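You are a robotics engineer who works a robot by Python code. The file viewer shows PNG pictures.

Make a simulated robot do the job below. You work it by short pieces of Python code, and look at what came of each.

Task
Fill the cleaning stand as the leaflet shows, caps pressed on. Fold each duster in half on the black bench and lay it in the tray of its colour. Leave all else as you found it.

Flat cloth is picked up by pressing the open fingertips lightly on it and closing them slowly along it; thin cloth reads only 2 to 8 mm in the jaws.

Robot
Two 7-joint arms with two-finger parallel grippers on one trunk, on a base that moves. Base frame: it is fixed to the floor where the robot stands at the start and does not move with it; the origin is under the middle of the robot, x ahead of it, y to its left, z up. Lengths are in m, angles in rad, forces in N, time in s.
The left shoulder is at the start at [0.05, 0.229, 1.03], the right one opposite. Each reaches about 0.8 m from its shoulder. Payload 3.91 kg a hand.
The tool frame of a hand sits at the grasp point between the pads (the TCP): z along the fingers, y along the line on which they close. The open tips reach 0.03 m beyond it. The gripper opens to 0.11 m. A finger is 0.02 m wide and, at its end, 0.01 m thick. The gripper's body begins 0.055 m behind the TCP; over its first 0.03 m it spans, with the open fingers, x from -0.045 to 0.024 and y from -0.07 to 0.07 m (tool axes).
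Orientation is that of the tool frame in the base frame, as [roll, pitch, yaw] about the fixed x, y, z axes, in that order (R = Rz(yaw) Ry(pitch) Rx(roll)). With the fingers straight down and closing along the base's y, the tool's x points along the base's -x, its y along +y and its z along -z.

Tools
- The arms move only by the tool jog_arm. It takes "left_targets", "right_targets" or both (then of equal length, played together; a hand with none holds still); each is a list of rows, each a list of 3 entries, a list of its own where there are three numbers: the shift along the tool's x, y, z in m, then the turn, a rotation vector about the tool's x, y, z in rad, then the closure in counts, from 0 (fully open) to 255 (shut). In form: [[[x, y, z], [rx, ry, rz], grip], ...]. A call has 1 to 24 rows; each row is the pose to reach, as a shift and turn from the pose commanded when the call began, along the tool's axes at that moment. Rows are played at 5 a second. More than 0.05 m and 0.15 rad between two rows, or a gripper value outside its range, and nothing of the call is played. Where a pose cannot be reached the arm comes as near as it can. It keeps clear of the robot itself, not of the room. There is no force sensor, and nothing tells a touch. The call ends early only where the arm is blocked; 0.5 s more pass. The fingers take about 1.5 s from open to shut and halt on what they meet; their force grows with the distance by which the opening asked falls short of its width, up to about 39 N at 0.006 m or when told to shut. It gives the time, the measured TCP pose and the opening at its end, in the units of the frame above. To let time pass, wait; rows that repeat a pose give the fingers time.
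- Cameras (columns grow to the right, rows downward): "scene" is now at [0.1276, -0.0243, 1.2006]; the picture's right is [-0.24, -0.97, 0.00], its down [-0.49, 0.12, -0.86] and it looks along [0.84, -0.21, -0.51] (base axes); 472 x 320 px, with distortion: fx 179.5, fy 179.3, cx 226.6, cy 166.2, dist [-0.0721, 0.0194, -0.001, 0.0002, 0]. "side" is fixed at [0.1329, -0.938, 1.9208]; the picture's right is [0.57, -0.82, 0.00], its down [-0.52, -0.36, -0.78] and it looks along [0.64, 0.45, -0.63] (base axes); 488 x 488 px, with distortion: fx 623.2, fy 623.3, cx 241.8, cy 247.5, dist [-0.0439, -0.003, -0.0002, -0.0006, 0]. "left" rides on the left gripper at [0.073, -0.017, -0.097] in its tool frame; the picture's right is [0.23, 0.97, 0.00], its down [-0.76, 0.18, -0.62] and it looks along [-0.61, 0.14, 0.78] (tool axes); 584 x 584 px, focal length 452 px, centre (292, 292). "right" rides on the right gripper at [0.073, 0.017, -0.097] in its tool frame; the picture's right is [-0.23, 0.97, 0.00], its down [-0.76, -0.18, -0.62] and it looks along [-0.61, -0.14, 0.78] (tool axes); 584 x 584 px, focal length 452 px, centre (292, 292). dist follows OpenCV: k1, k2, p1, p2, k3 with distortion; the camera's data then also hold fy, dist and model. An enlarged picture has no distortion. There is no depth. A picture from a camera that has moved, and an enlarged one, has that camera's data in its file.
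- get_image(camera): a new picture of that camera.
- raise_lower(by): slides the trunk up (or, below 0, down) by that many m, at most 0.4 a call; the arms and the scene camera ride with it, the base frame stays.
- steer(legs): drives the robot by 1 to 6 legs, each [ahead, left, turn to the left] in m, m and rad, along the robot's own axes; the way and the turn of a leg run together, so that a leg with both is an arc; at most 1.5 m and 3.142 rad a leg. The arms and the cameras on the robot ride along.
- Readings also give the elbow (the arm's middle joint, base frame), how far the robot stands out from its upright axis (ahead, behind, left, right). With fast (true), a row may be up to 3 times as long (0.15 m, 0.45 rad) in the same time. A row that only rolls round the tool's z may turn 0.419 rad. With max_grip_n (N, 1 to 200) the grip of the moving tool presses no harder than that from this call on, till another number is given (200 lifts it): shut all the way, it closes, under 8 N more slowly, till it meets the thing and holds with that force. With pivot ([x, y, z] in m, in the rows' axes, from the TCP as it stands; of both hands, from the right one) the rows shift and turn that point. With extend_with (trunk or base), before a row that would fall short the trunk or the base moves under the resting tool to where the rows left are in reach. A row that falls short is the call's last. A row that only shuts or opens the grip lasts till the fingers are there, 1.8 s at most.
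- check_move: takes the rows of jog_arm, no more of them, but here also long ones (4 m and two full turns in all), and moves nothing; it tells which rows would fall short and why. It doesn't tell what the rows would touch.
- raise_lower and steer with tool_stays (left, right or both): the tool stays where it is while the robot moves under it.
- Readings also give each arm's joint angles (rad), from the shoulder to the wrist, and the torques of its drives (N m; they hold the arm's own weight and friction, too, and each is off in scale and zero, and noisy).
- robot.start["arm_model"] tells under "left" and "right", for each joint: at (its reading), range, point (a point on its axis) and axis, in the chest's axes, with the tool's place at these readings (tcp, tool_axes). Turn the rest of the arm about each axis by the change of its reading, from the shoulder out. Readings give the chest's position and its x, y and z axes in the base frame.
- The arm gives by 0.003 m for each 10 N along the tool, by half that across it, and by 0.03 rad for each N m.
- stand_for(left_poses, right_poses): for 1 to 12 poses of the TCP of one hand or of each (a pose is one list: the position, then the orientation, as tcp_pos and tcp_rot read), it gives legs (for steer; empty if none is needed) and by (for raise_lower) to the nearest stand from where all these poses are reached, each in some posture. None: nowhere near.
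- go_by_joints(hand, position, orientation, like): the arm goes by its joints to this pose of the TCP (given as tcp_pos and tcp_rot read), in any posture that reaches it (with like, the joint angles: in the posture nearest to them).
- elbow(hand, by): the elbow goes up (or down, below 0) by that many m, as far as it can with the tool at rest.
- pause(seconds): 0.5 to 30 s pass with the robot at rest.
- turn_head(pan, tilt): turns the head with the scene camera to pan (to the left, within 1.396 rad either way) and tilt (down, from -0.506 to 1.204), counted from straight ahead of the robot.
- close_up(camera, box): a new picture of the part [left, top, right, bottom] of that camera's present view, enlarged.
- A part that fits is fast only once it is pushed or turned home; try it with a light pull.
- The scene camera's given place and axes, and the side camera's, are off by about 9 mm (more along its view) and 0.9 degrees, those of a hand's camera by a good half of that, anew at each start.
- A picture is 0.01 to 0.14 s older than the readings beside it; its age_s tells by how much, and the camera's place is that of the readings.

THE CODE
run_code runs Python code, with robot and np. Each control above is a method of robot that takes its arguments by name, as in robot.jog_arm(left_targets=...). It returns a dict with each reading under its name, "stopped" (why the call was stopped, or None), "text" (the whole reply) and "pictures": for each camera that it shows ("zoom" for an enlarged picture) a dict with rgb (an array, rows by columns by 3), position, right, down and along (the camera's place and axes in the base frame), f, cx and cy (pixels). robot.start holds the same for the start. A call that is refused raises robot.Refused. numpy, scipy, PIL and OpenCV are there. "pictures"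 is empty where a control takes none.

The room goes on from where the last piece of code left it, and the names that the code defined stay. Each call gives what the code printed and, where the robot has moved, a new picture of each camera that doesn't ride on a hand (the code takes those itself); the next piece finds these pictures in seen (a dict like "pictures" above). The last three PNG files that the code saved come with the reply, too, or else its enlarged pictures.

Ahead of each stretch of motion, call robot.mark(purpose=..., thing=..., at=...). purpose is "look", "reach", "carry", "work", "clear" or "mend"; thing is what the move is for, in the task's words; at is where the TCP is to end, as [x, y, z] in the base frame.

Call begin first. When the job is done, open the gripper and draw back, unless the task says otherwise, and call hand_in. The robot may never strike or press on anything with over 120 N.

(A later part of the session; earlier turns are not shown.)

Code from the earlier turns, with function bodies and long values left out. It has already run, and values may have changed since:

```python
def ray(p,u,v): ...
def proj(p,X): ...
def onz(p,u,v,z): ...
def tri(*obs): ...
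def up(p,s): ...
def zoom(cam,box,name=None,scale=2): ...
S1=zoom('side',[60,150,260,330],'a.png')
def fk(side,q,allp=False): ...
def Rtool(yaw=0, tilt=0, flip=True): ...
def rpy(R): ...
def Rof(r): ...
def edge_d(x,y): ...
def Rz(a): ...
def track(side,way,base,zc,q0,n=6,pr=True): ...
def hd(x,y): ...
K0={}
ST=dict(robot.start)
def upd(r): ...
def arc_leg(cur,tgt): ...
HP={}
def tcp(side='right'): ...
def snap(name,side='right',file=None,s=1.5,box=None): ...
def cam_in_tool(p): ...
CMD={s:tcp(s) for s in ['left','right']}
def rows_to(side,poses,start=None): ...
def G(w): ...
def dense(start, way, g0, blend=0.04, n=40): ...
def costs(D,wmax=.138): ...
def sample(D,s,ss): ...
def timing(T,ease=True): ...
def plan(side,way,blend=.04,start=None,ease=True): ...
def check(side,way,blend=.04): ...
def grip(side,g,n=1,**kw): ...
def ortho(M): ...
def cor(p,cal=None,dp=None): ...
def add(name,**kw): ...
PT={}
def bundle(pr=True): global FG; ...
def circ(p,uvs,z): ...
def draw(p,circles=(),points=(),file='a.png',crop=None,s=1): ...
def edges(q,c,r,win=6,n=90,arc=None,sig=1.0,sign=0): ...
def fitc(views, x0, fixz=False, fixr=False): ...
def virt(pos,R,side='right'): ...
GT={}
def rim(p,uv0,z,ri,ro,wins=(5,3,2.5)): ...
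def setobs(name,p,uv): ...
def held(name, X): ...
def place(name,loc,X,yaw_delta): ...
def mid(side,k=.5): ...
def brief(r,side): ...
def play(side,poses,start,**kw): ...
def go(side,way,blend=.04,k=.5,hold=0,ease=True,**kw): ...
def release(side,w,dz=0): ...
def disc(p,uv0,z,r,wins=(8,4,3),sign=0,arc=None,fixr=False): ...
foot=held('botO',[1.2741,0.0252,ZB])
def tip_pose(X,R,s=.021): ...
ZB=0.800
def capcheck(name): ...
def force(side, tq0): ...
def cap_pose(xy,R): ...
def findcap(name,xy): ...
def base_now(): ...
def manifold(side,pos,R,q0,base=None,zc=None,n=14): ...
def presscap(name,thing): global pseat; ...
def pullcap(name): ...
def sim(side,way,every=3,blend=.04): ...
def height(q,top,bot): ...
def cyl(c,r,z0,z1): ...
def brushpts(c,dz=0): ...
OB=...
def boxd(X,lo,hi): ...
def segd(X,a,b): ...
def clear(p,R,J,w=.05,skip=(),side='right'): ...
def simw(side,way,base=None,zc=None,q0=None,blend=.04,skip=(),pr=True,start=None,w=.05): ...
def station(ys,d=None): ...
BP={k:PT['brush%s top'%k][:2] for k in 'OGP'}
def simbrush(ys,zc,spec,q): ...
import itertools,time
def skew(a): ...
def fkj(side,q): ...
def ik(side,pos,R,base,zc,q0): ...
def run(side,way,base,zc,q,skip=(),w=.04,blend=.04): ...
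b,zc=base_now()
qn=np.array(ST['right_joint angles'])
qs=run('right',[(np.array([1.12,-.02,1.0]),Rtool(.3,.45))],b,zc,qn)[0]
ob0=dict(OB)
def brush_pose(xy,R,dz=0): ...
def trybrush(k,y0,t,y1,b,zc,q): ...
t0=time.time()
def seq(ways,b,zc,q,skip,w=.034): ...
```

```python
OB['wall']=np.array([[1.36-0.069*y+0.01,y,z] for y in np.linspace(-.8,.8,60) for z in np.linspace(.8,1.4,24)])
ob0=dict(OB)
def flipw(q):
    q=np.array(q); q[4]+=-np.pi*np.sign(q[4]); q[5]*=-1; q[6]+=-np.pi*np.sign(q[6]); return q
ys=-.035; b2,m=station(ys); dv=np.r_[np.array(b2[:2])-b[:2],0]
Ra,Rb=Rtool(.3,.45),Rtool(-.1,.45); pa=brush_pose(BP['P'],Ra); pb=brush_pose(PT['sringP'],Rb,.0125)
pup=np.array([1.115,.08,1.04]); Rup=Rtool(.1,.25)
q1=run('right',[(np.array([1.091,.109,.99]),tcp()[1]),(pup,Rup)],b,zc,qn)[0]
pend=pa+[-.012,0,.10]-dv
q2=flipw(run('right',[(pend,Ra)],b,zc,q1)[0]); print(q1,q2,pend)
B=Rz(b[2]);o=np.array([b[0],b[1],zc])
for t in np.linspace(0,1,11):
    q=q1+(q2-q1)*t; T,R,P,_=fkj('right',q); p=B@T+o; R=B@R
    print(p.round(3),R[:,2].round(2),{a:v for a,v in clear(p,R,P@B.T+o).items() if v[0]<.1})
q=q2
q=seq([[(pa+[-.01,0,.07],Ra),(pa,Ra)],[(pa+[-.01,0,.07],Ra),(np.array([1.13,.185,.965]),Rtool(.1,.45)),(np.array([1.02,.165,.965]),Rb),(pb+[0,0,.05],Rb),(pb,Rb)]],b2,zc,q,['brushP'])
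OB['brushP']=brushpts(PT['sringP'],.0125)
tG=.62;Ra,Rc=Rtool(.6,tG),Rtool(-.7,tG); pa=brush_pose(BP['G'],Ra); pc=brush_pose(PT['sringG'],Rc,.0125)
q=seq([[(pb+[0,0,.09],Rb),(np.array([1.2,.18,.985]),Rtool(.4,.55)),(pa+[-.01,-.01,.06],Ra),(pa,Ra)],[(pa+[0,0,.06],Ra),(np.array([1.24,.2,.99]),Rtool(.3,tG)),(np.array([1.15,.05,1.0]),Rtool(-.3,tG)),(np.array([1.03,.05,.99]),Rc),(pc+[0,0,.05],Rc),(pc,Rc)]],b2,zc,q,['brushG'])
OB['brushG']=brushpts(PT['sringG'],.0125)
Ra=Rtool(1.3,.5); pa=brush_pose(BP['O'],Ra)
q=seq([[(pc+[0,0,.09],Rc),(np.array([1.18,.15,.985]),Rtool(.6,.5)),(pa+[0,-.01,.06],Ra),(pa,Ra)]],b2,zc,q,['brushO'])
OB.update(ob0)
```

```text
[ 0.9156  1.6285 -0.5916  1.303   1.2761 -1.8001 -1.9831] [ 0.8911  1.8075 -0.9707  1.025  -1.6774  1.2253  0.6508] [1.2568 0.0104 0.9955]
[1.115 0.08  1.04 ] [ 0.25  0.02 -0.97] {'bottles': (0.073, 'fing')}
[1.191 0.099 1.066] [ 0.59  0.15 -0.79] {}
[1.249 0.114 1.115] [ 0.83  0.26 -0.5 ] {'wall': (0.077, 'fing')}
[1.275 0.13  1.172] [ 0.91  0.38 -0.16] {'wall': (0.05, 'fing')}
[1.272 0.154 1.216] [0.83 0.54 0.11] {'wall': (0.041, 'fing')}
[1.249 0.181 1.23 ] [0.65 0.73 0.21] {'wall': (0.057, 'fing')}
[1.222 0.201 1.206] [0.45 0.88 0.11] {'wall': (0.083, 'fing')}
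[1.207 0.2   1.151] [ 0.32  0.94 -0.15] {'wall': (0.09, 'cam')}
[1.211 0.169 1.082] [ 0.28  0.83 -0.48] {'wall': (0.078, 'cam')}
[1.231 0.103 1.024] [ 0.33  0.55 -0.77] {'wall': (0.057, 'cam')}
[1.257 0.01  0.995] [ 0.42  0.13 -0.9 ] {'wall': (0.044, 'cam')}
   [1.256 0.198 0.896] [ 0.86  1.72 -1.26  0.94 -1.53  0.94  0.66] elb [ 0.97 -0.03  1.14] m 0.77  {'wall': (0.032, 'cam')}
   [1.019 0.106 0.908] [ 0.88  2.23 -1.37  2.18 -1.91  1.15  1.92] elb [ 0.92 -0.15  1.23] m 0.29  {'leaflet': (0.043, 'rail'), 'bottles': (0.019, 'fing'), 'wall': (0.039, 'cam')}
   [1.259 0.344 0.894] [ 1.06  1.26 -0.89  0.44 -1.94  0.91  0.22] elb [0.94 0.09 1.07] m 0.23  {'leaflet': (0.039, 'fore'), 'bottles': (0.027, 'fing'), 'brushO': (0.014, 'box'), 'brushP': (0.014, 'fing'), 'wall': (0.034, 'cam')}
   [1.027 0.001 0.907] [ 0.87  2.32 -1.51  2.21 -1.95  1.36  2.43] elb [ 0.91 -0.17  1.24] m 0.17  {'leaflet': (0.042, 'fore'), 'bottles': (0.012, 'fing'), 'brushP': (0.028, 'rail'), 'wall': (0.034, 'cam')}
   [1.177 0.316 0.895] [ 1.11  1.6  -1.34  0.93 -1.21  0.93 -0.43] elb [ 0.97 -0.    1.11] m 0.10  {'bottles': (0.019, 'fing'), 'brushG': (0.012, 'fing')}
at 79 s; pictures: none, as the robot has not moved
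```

```python
pC,RCm=CMD['right']
release('right',.046,-.007)
Ra=Rtool(.3,.45); pa=brush_pose(BP['P'],Ra)
robot.mark(purpose='reach',thing='pink brush',at=pa.tolist())
go('right',[(np.r_[pC[:2],.985],RCm),(np.array([1.095,.09,1.025]),Rtool(.1,.2),G(.042))])
b,zc=base_now(); pend=np.array([1.225,.008,1.01])
q2=flipw(run('right',[(pend,Ra)],b,zc,np.array(ST['right_joint angles']))[0]); print(q2)
r=upd(robot.go_by_joints(hand='right',position=pend.tolist(),orientation=rpy(Ra),like=q2.tolist())); brief(r,'right')
def drive(legs,**kw):
    r=upd(robot.steer(legs=[[float(x) for x in l] for l in legs],**kw))
    for s in CMD: CMD[s]=tcp(s)
    b,zc=base_now(); print('base',np.round(b,4),'edge %.3f'%edge_d(*b[:2]),r['stopped']); brief(r,'right'); return r
r=drive([[0.188,0,0]])
h=snap('h35',file='a.png')
```

```text
right t 79.3 pos [1.0904, 0.1095, 0.9477] w 0.0457 q [0.794, 1.562, -0.707, 1.274, 1.396, -1.613, -1.845] elbow [0.9786, -0.178, 1.1138] chest z 1.1128 stopped None
  err [-0.002  -0.0005  0.0001] [-0.0001  0.003  -0.001 ]
right t 80.3 pos [1.0966, 0.0904, 1.0246] w 0.0417 q [0.89, 1.613, -0.595, 1.328, 1.33, -1.794, -1.932] elbow [0.9785, -0.1924, 1.126] chest z 1.1128 stopped None
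  err [ 0.0016  0.0004 -0.0004] [ 0.0018 -0.0018  0.0033]
[ 0.8937  1.9059 -0.9932  1.2207 -1.6592  1.2418  0.7698]
right t 85.2 pos [1.2255, 0.0075, 1.0114] w 0.0417 q [0.845, 1.918, -0.974, 1.22, -1.632, 1.222, 0.771] elbow [0.9737, -0.2596, 1.1824] chest z 1.1131 stopped None
base [ 0.4318 -0.1009  1.6411] edge 0.175 None
right t 87.1 pos [1.2126, 0.1951, 1.0102] w 0.0417 q [0.845, 1.916, -0.974, 1.218, -1.63, 1.222, 0.77] elbow [0.9553, -0.0741, 1.1794] chest z 1.111 stopped None
at 87 s; pictures: scene, side, a.png
```

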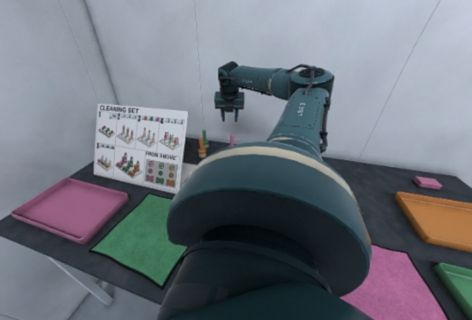

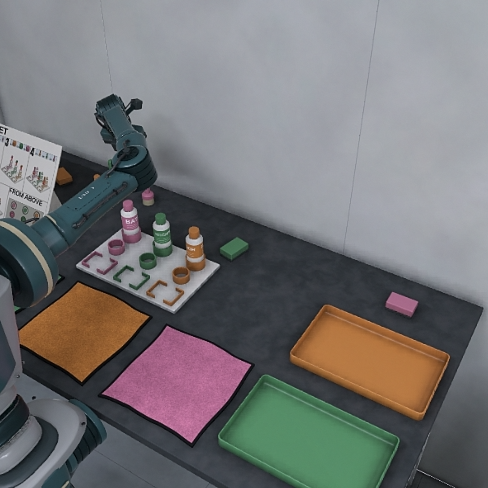

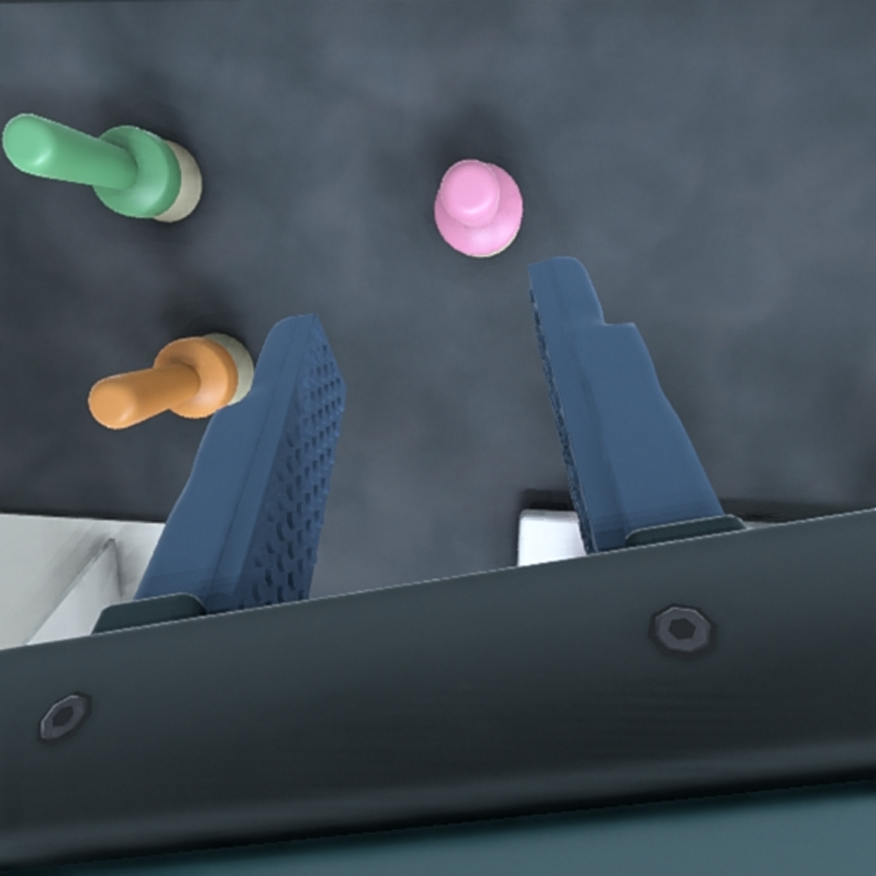

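```python
h=HP['h35'];q=cor(h)
print('stand BL',onz(q,521,510,.8122),PT['stand BL top'],'wedge foot',onz(q,113,539,.802))
print('P',onz(q,469,188,.894),'G',onz(q,30,143,.894),'O',onz(q,113,402,.894))
hz=snap('h35z',box=[270,90,370,190],file='a.png')
S4=zoom('side',[120,192,210,282],'b.png')
s=cor(S1)
c=PT['brushP top'][:2]
draw(K0['si_b'],[(np.r_[c,z],r) for z,r in [(.8,.017),(.82,.018),(.835,.018),(.894,.008)]],file='c.png',crop=[100,80,400,560],s=2);
```

```text
stand BL [1.1289 0.1665 0.8122] [1.1249 0.1663 0.812 ] wedge foot [1.0819 0.3806 0.802 ]
P [1.2636 0.2003 0.894 ] G [1.2666 0.3503 0.894 ] O [1.1799 0.3231 0.894 ]
at 87 s; pictures: a.png, b.png, c.png
```

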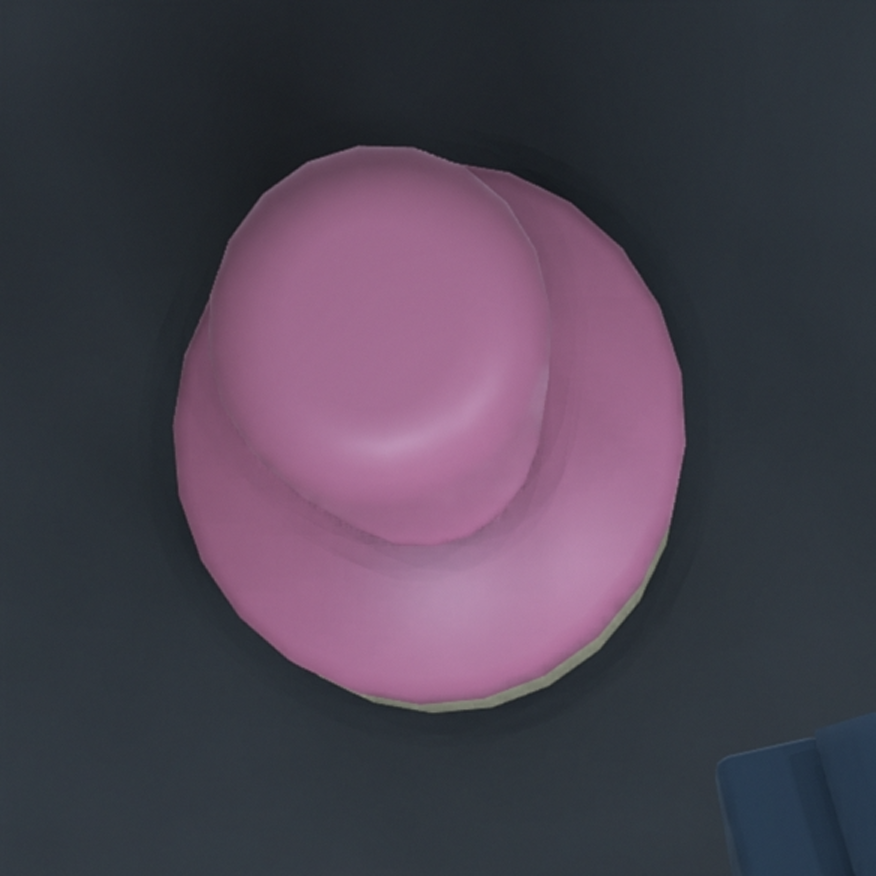

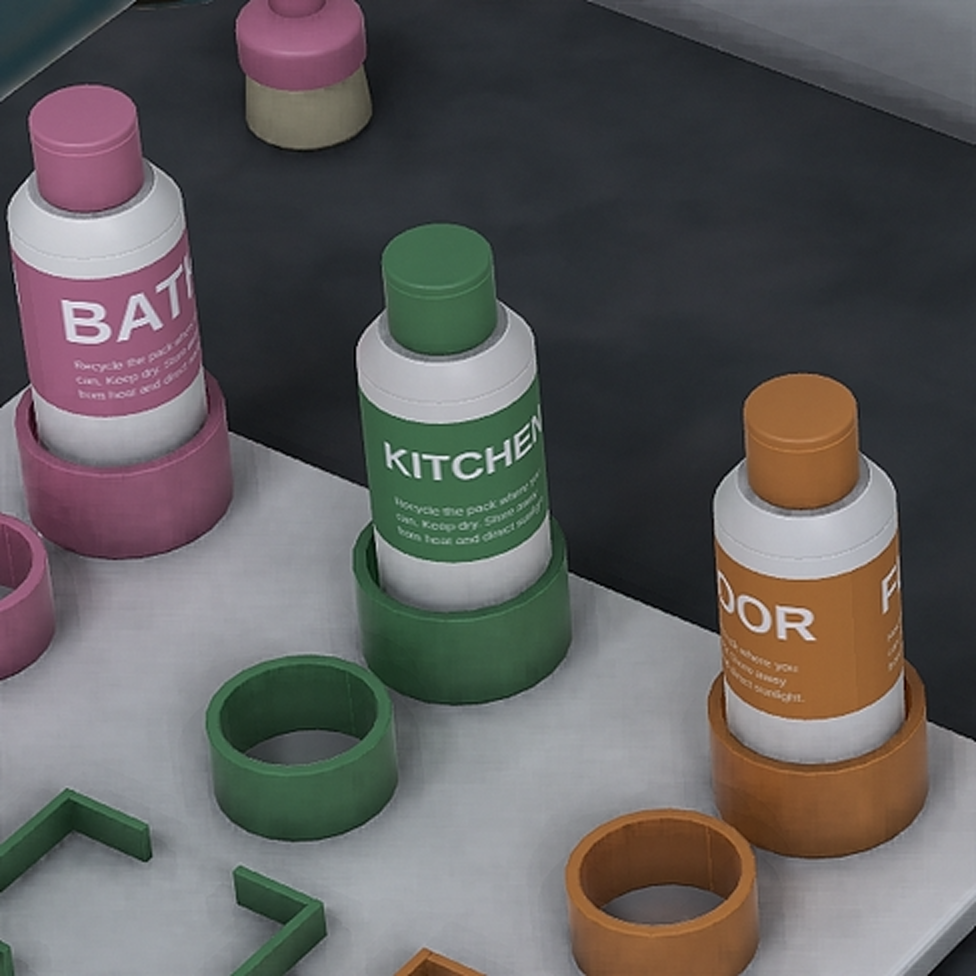

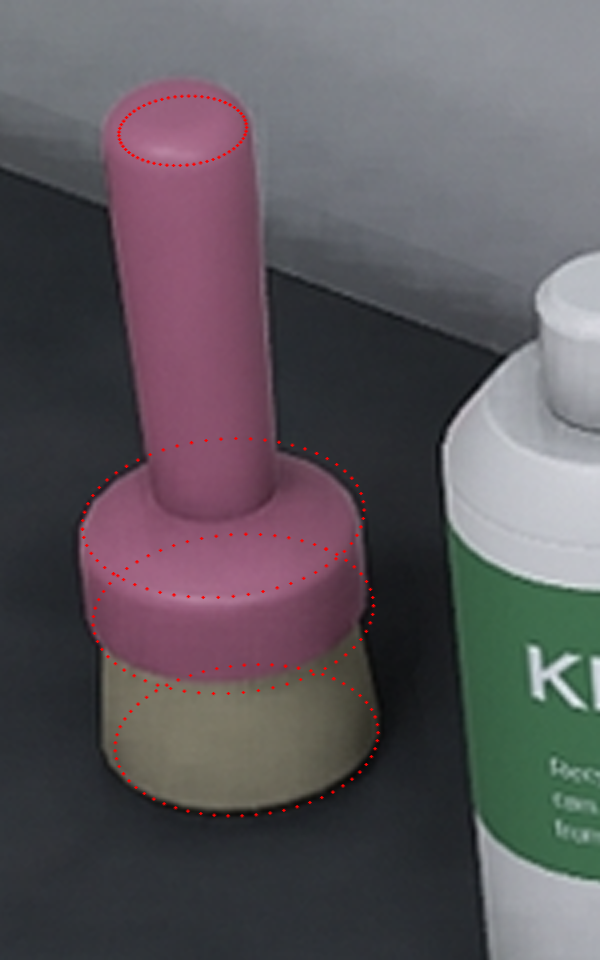

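```python
hz=HP['h35z']
x,m,n=fitc([(hz,[(173,428),(185,352),(200,555),(290,660),(420,701),(560,668),(660,540),(686,440),(660,305),(570,201)])],[1.263,.2,.832,.018],fixz=True); print(x,m)
xt,m,n=fitc([(hz,[(212,298),(230,240),(305,162),(385,145),(465,168),(535,245),(550,340)])],[1.263,.2,.892,.009],fixz=True); print(xt,m)
pa=brush_pose((x[:2]+xt[:2])/2-[.001,0],Ra)
go('right',[(pa+[-.012,-.003,.05],Ra),(pa,Ra,G(.036),.025)],k=1)
r=grip('right',255,max_grip_n=25)
GT['br']=tcp()
h=snap('h36z',box=[190,130,390,330],file='a.png')
```

```text
[1.2628 0.2    0.832  0.0181] 0.028
[1.2628 0.2    0.892  0.0095] 0.03
right t 88.5 pos [1.2542, 0.199, 0.8966] w 0.0361 q [0.801, 1.728, -1.218, 0.951, -1.522, 0.934, 0.667] elbow [0.9659, -0.0288, 1.1369] chest z 1.111 stopped None
  err [-0.0014  0.0009  0.0011] [-0.0039 -0.0044  0.0016]
right t 89.6 pos [1.2542, 0.1988, 0.8966] w 0.0176 q [0.801, 1.728, -1.218, 0.951, -1.522, 0.932, 0.667] elbow [0.9659, -0.0288, 1.1369] chest z 1.111 stopped None
at 90 s; pictures: scene, side, a.png
```

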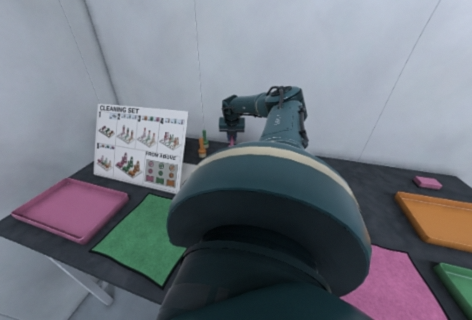

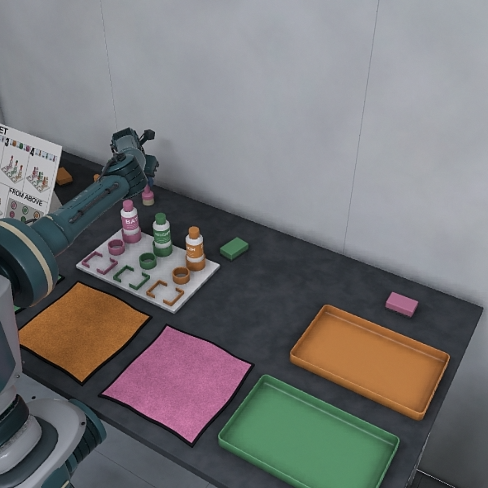

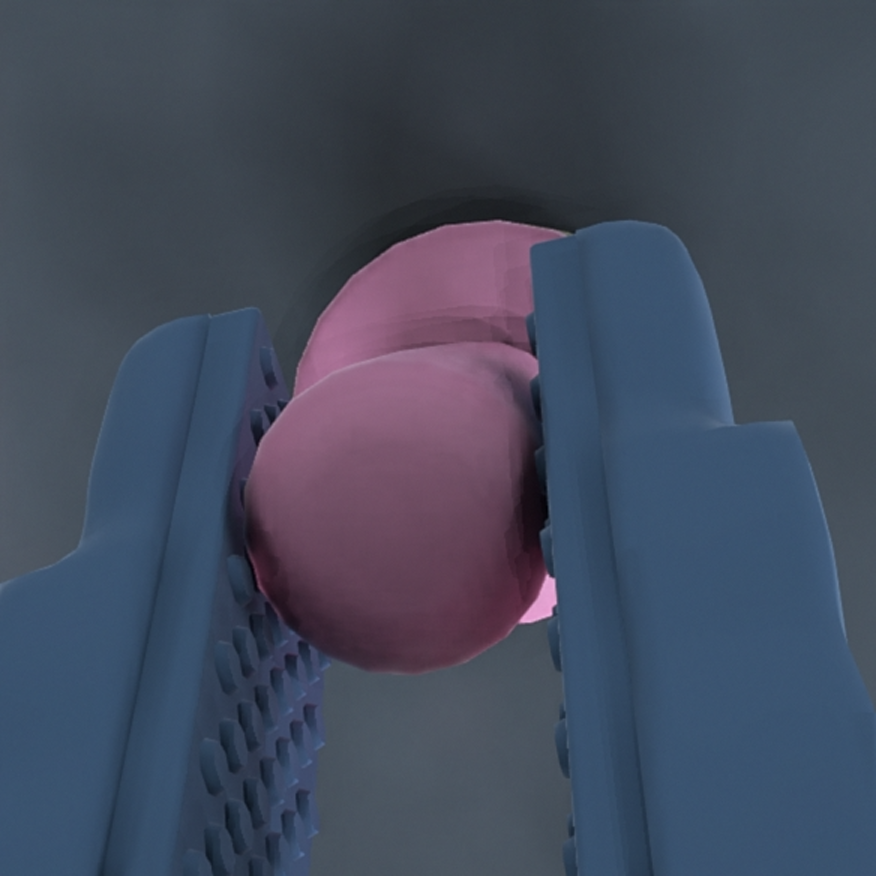

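```python
x,m,n=fitc([(h,[(295,390),(315,328),(358,272),(430,230),(497,220),(545,226),(523,623),(545,619)])],[1.262,.2,.832,.018],fixz=True,fixr=True); print(x,m)
xt,m,n=fitc([(h,[(245,510),(262,440),(262,595),(320,655),(410,673),(480,655),(535,598)])],[1.262,.2,.892,.0095],fixz=True); print(xt,m)
def brushloc(x,xt):
    global foot,head,btop
    head=held('br',x[:3]); btop=held('br',xt[:3]); foot=held('br',[x[0],x[1],ZB])
brushloc(x,xt)
tgt=np.r_[PT['sringP'][:2],.844]
p1,R1=place('br',foot,tgt,-.4); p0=tcp()[0]
w=[(p0+[-.01,0,.072],Ra),(np.array([1.13,.188,.968]),Rtool(.1,.45)),(np.array([1.015,.17,.966]),R1),(p1+[0,0,.018],R1),(p1,R1,None,.02)]
t=check('right',w+[(p1-[0,0,.033],R1)])
if 'every' in t:
    robot.mark(purpose='carry',thing='pink brush',at=(p1-[0,0,.031]).tolist())
    go('right',w,blend=[.04,.04,.035,.015])
    h=snap('h37z',box=[190,130,390,330]); p,R=tcp(); print('foot',p+R@foot,tgt)
    draw(h,[(p+R@head,.018),(p+R@btop,.0095),(PT['sringP'],.0228),(PT['sringP'],.0195)],file='a.png')
    h=snap('h37'); draw(h,[(PT['sringP'],.0228),(PT['sringG'],.0228),(PT['ringP'],.0268)],[PT[k] for k in['stand BL top','stand FL top','fP BR','fG BL']],file='b.png')
```

```text
[1.2614 0.2004 0.832  0.018 ] 0.025
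[1.2602 0.2014 0.892  0.0096] 0.04
10 every row is in reach
right t 92.0 pos [1.02, 0.1073, 0.9415] w 0.0176 q [0.852, 2.285, -1.26, 2.182, -1.817, 1.196, 1.855] elbow [0.9162, -0.1534, 1.2422] chest z 1.1128 stopped None
  err [0.0013 0.0008 0.0009] [ 0.0023  0.0048 -0.0011]
foot [1.0268 0.1062 0.8449] [1.026  0.1052 0.844 ]
at 92 s; pictures: scene, side, a.png, b.png
```

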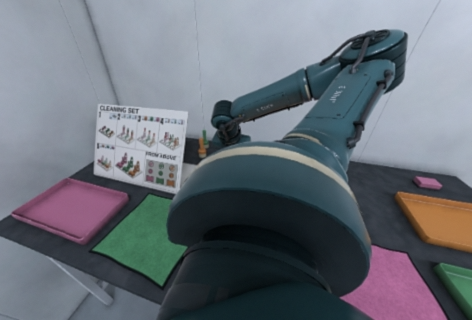

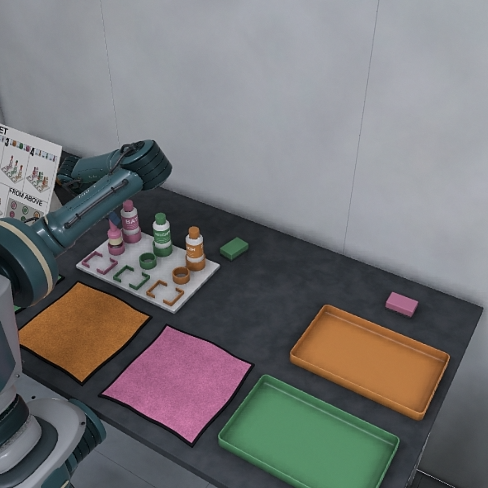

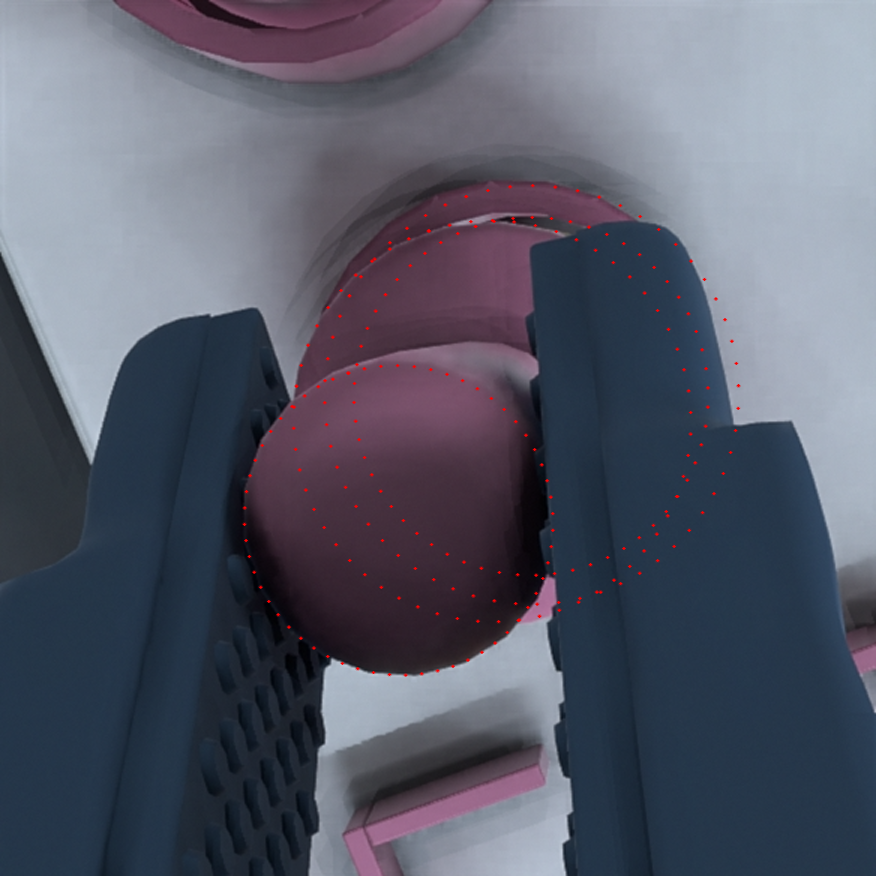

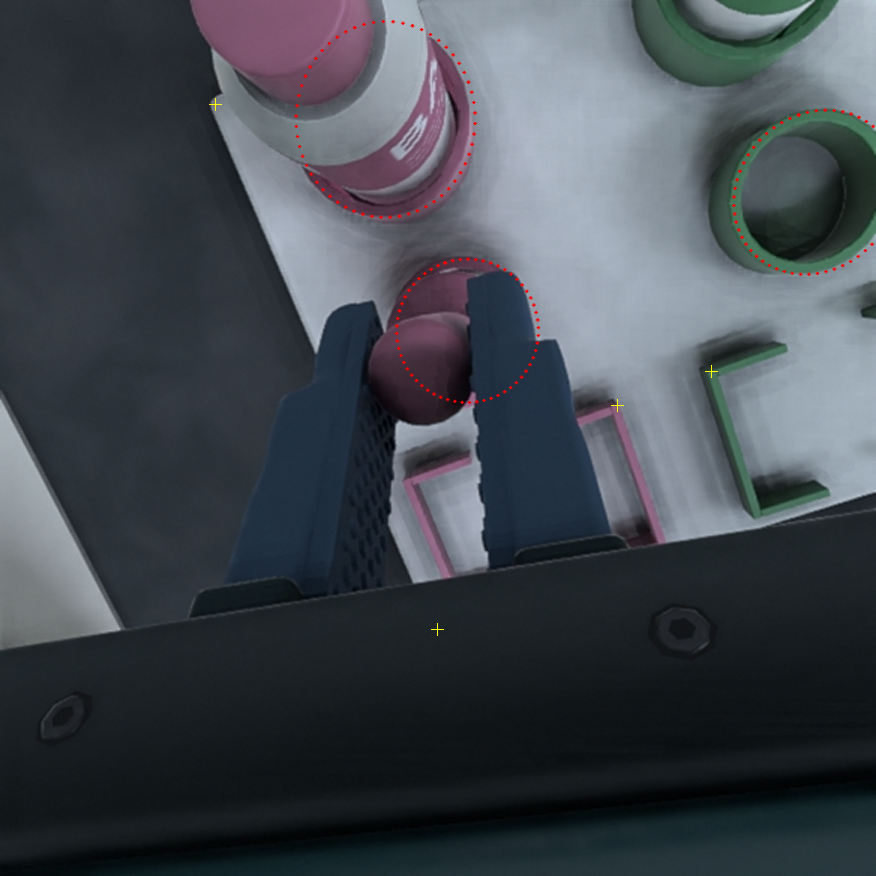

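```python
hz=HP['h37z']
xr,m,n=fitc([(hz,[(335,292),(375,238),(430,198),(490,181),(560,184),(615,202),(640,219)])],np.r_[PT['sringP'],.0228],fixz=True,fixr=True); print(xr,m)
xi,m,n=fitc([(hz,[(455,222),(495,213),(545,214),(585,226)])],np.r_[PT['sringP'],.0195],fixz=True,fixr=True); print(xi,m)
foot=head+(head-btop)*(.032/.06); p,R=tcp(); print('foot',p+R@foot)
S5=zoom('side',[80,200,162,282])
draw(S5,[(p+R@foot,.018),(xr[:3],.0228)],file='a.png',crop=[280,300,600,680],s=2.5);
```

```text
[1.027  0.1063 0.8367 0.0228] 0.031
[1.027  0.1066 0.8367 0.0195] 0.014
foot [1.0271 0.1055 0.8449]
at 92 s; pictures: a.png
```

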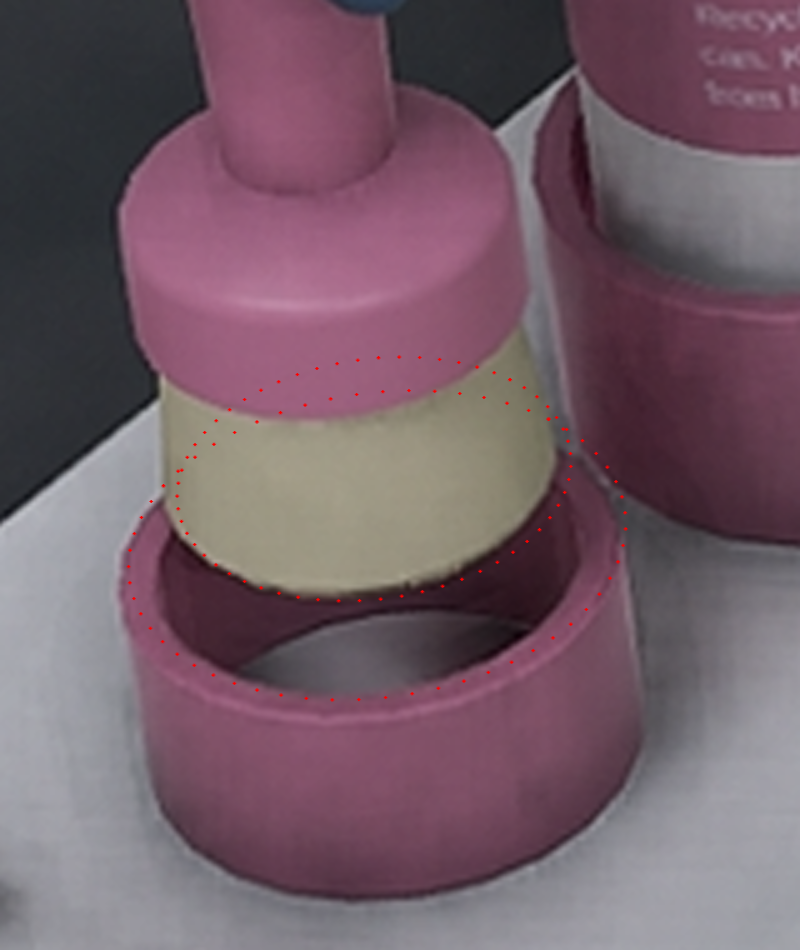

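```python
pC,RCm=CMD['right']
go('right',[(pC+[.0003,.0003,-.008],RCm,None,.005),(pC+[.0003,.0003,-.0315],RCm,None,.008)],blend=.001,k=0)
h=snap('h38z',box=[190,130,390,330]); p,R=tcp(); print('foot',p+R@foot)
draw(h,[(p+R@head,.018),(p+R@btop,.0095)],file='a.png')
S5=zoom('side',[80,200,162,282],'b.png')
OB['brushP']=brushpts(PT['sringP'],.0125)
BP['G']=np.array([1.2658,.350]); BP['O']=np.array([1.1793,.3228])
tG=.62;Ra=Rtool(.6,tG); pa=brush_pose(BP['G'],Ra)
w=[(np.r_[pC[:2]-[.004,0],.995],RCm),(np.array([1.2,.19,.99]),Rtool(.4,.55)),(pa+[-.012,-.012,.055],Ra,G(.042))]
check('right',w+[(pa,Ra)])
b,zc=base_now(); seq([w,[(pa,Ra)]],b,zc,np.array(ST['right_joint angles']),['brushG'],w=.036)
```

```text
right t 93.6 pos [1.0195, 0.1078, 0.91] w 0.0176 q [0.834, 2.229, -1.339, 2.173, -1.902, 1.138, 1.929] elbow [0.9253, -0.1404, 1.2349] chest z 1.1129 stopped None
  err [0.0005 0.001  0.0009] [ 0.0011  0.0019 -0.0006]
foot [1.0269 0.1059 0.8134]
12 every row is in reach
   [1.247 0.333 0.949] [ 1.01  1.41 -0.82  0.71 -1.98  1.04  0.35] elb [0.95 0.05 1.09] m 0.23  {'leaflet': (0.049, 'fore'), 'bottles': (0.027, 'fing'), 'brushO': (0.046, 'fing'), 'brushP': (0.015, 'fing'), 'wall': (0.046, 'cam')}
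   [1.259 0.345 0.894] [ 1.07  1.23 -0.82  0.39 -2.    0.91  0.19] elb [0.93 0.09 1.07] m 0.36  {'leaflet': (0.036, 'fore'), 'brushO': (0.014, 'box'), 'wall': (0.034, 'cam')}
at 94 s; pictures: scene, side, a.png, b.png
```

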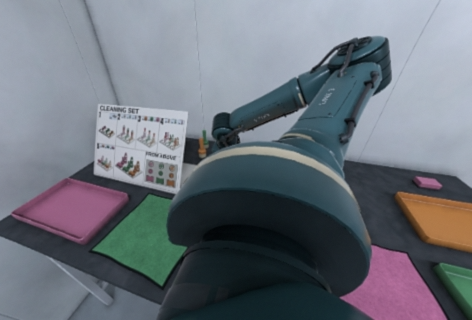

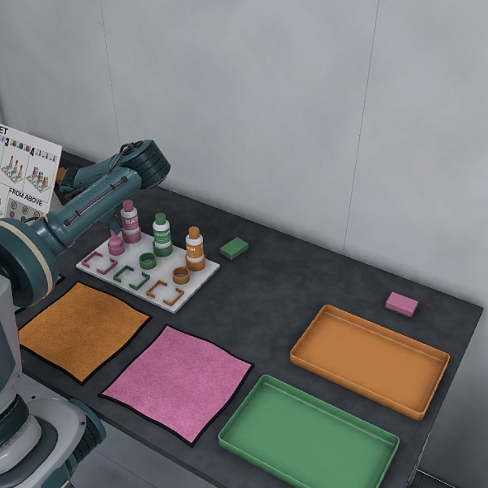

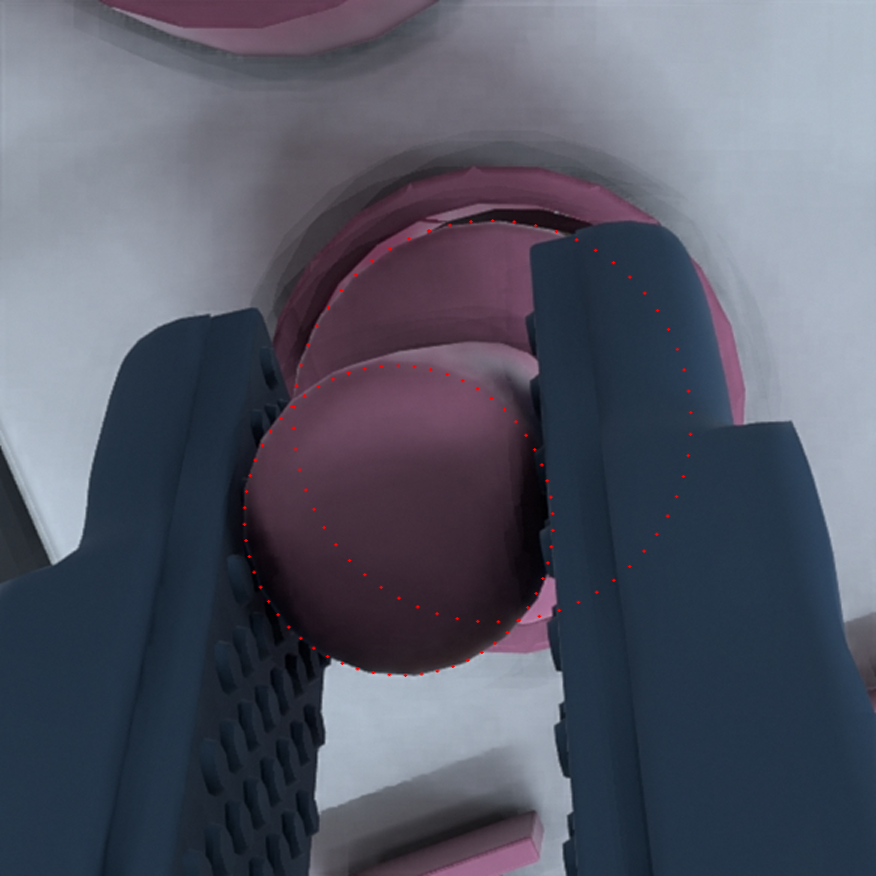

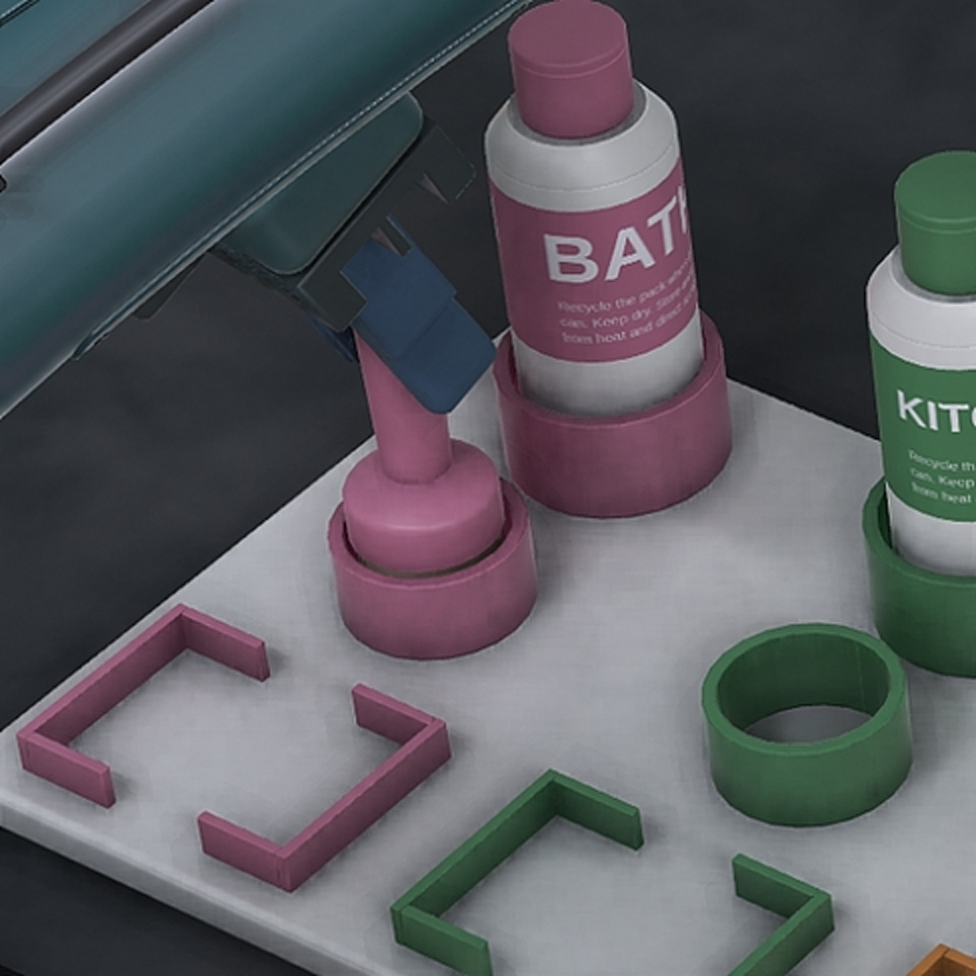

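```python
release('right',.038,-.001)
robot.mark(purpose='reach',thing='green brush',at=pa.tolist())
go('right',w)
h=snap('h39',file='b.png')
def brushzoom(name,xy):
    uv=proj(cor(HP[name]),[xy[0],xy[1],.86])/1.5
    return snap(name+'z',box=[int(uv[0]-70),int(uv[1]-70),int(uv[0]+70),int(uv[1]+70)])
hz=brushzoom('h39',BP['G'])
xt,m,n=disc(hz,proj(cor(hz),np.r_[BP['G'],.892]),.892,.0095,wins=(20,8,4),fixr=True); print(xt,m,n)
x,m,n=disc(hz,proj(cor(hz),np.r_[BP['G'],.832]),.832,.018,wins=(15,8,4),fixr=True); print(x,m,n)
draw(hz,[(x[:3],x[3]),(xt[:3],xt[3])]);
zoom('scene',[130,80,260,190],'c.png');
```

```text
right t 94.5 pos [1.0188, 0.1069, 0.9086] w 0.0376 q [0.834, 2.229, -1.344, 2.175, -1.909, 1.133, 1.934] elbow [0.9253, -0.1404, 1.2349] chest z 1.1128 stopped None
  err [-0.0002  0.0001  0.0005] [ 0.002   0.0018 -0.0001]
right t 97.5 pos [1.2465, 0.3342, 0.9501] w 0.0415 q [0.997, 1.41, -0.817, 0.717, -1.976, 1.038, 0.361] elbow [0.9558, 0.0473, 1.0886] chest z 1.113 stopped None
  err [-0.0001  0.0011  0.0009] [ 0.0002 -0.0011 -0.0013]
[1.2661 0.3507 0.892  0.0095] 0.084 95
[1.266  0.3496 0.832  0.018 ] 0.098 77
at 97 s; pictures: scene, side, b.png, a.png, c.png
```

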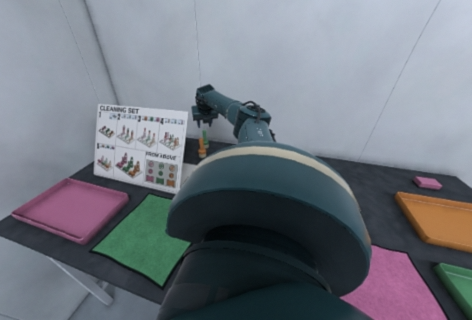

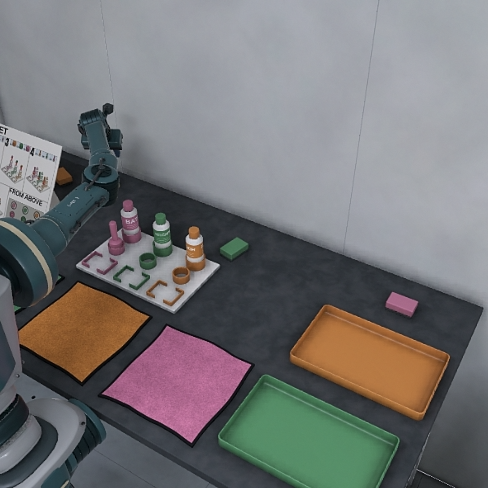

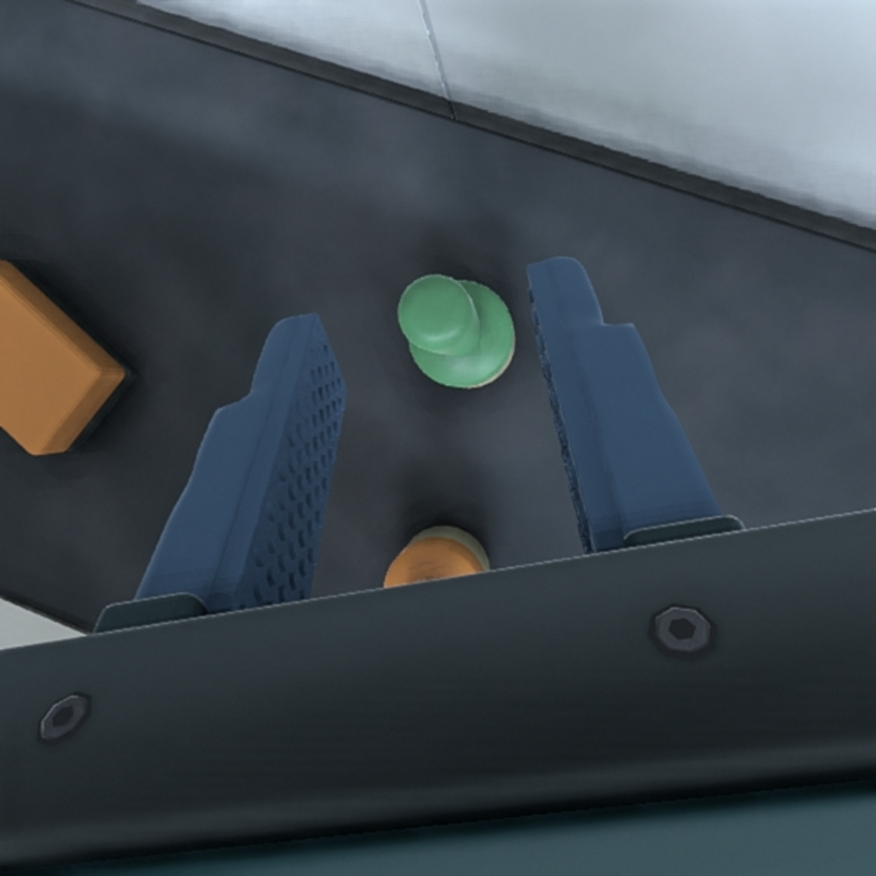

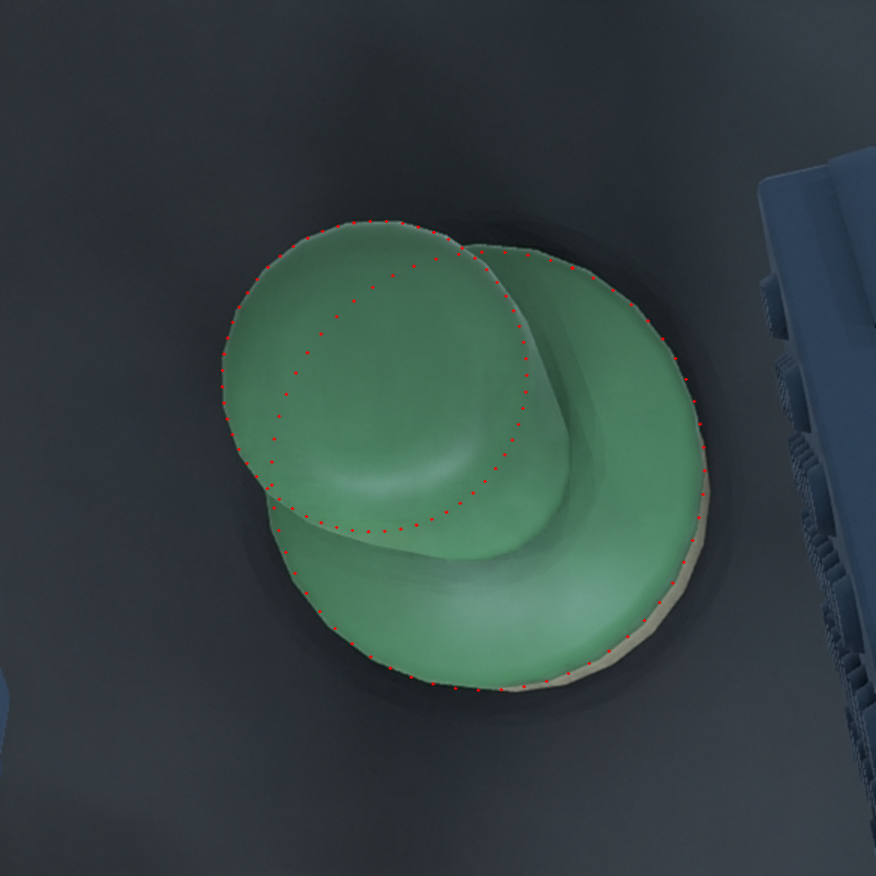

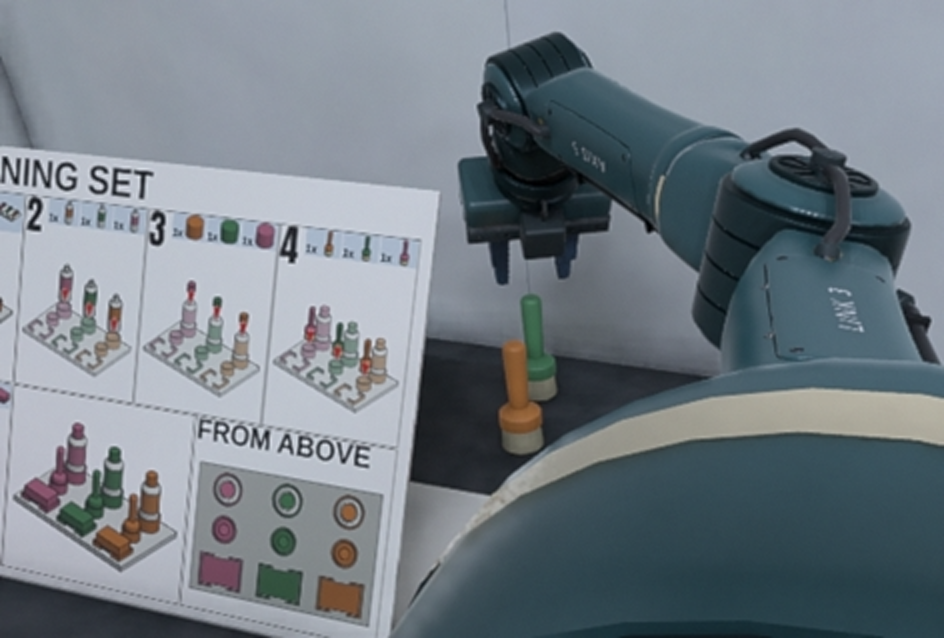

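```python
pa=brush_pose([1.266,.350],Ra)
go('right',[(pa+[-.002,-.002,.028],Ra),(pa,Ra,G(.036),.018)],k=.6)
r=grip('right',255)
GT['br']=tcp()
h=snap('h40z',box=[190,130,390,330])
xt,m,n=disc(h,proj(cor(h),[1.266,.35,.892]),.892,.0095,wins=(25,8,4),fixr=True); print(xt,m,n)
x,m,n=disc(h,proj(cor(h),[1.266,.35,.832]),.832,.018,wins=(15,8,4),fixr=True); print(x,m,n)
draw(h,[(x[:3],x[3]),(xt[:3],xt[3])]);
zoom('scene',[160,90,240,170],'c.png');
```

```text
right t 98.7 pos [1.2601, 0.3445, 0.8935] w 0.0361 q [1.063, 1.232, -0.806, 0.393, -1.995, 0.915, 0.183] elbow [0.9364, 0.0924, 1.0694] chest z 1.113 stopped None
  err [ 0.0013 -0.0006 -0.0007] [0.0025 0.0029 0.0007]
right t 99.9 pos [1.2604, 0.3456, 0.8917] w 0.0173 q [1.061, 1.232, -0.806, 0.389, -1.995, 0.913, 0.183] elbow [0.9364, 0.0924, 1.0694] chest z 1.113 stopped None
[1.2665 0.35   0.892  0.0095] 0.054 107
[1.2666 0.3499 0.832  0.018 ] 0.093 54
at 100 s; pictures: scene, side, a.png, c.png
```

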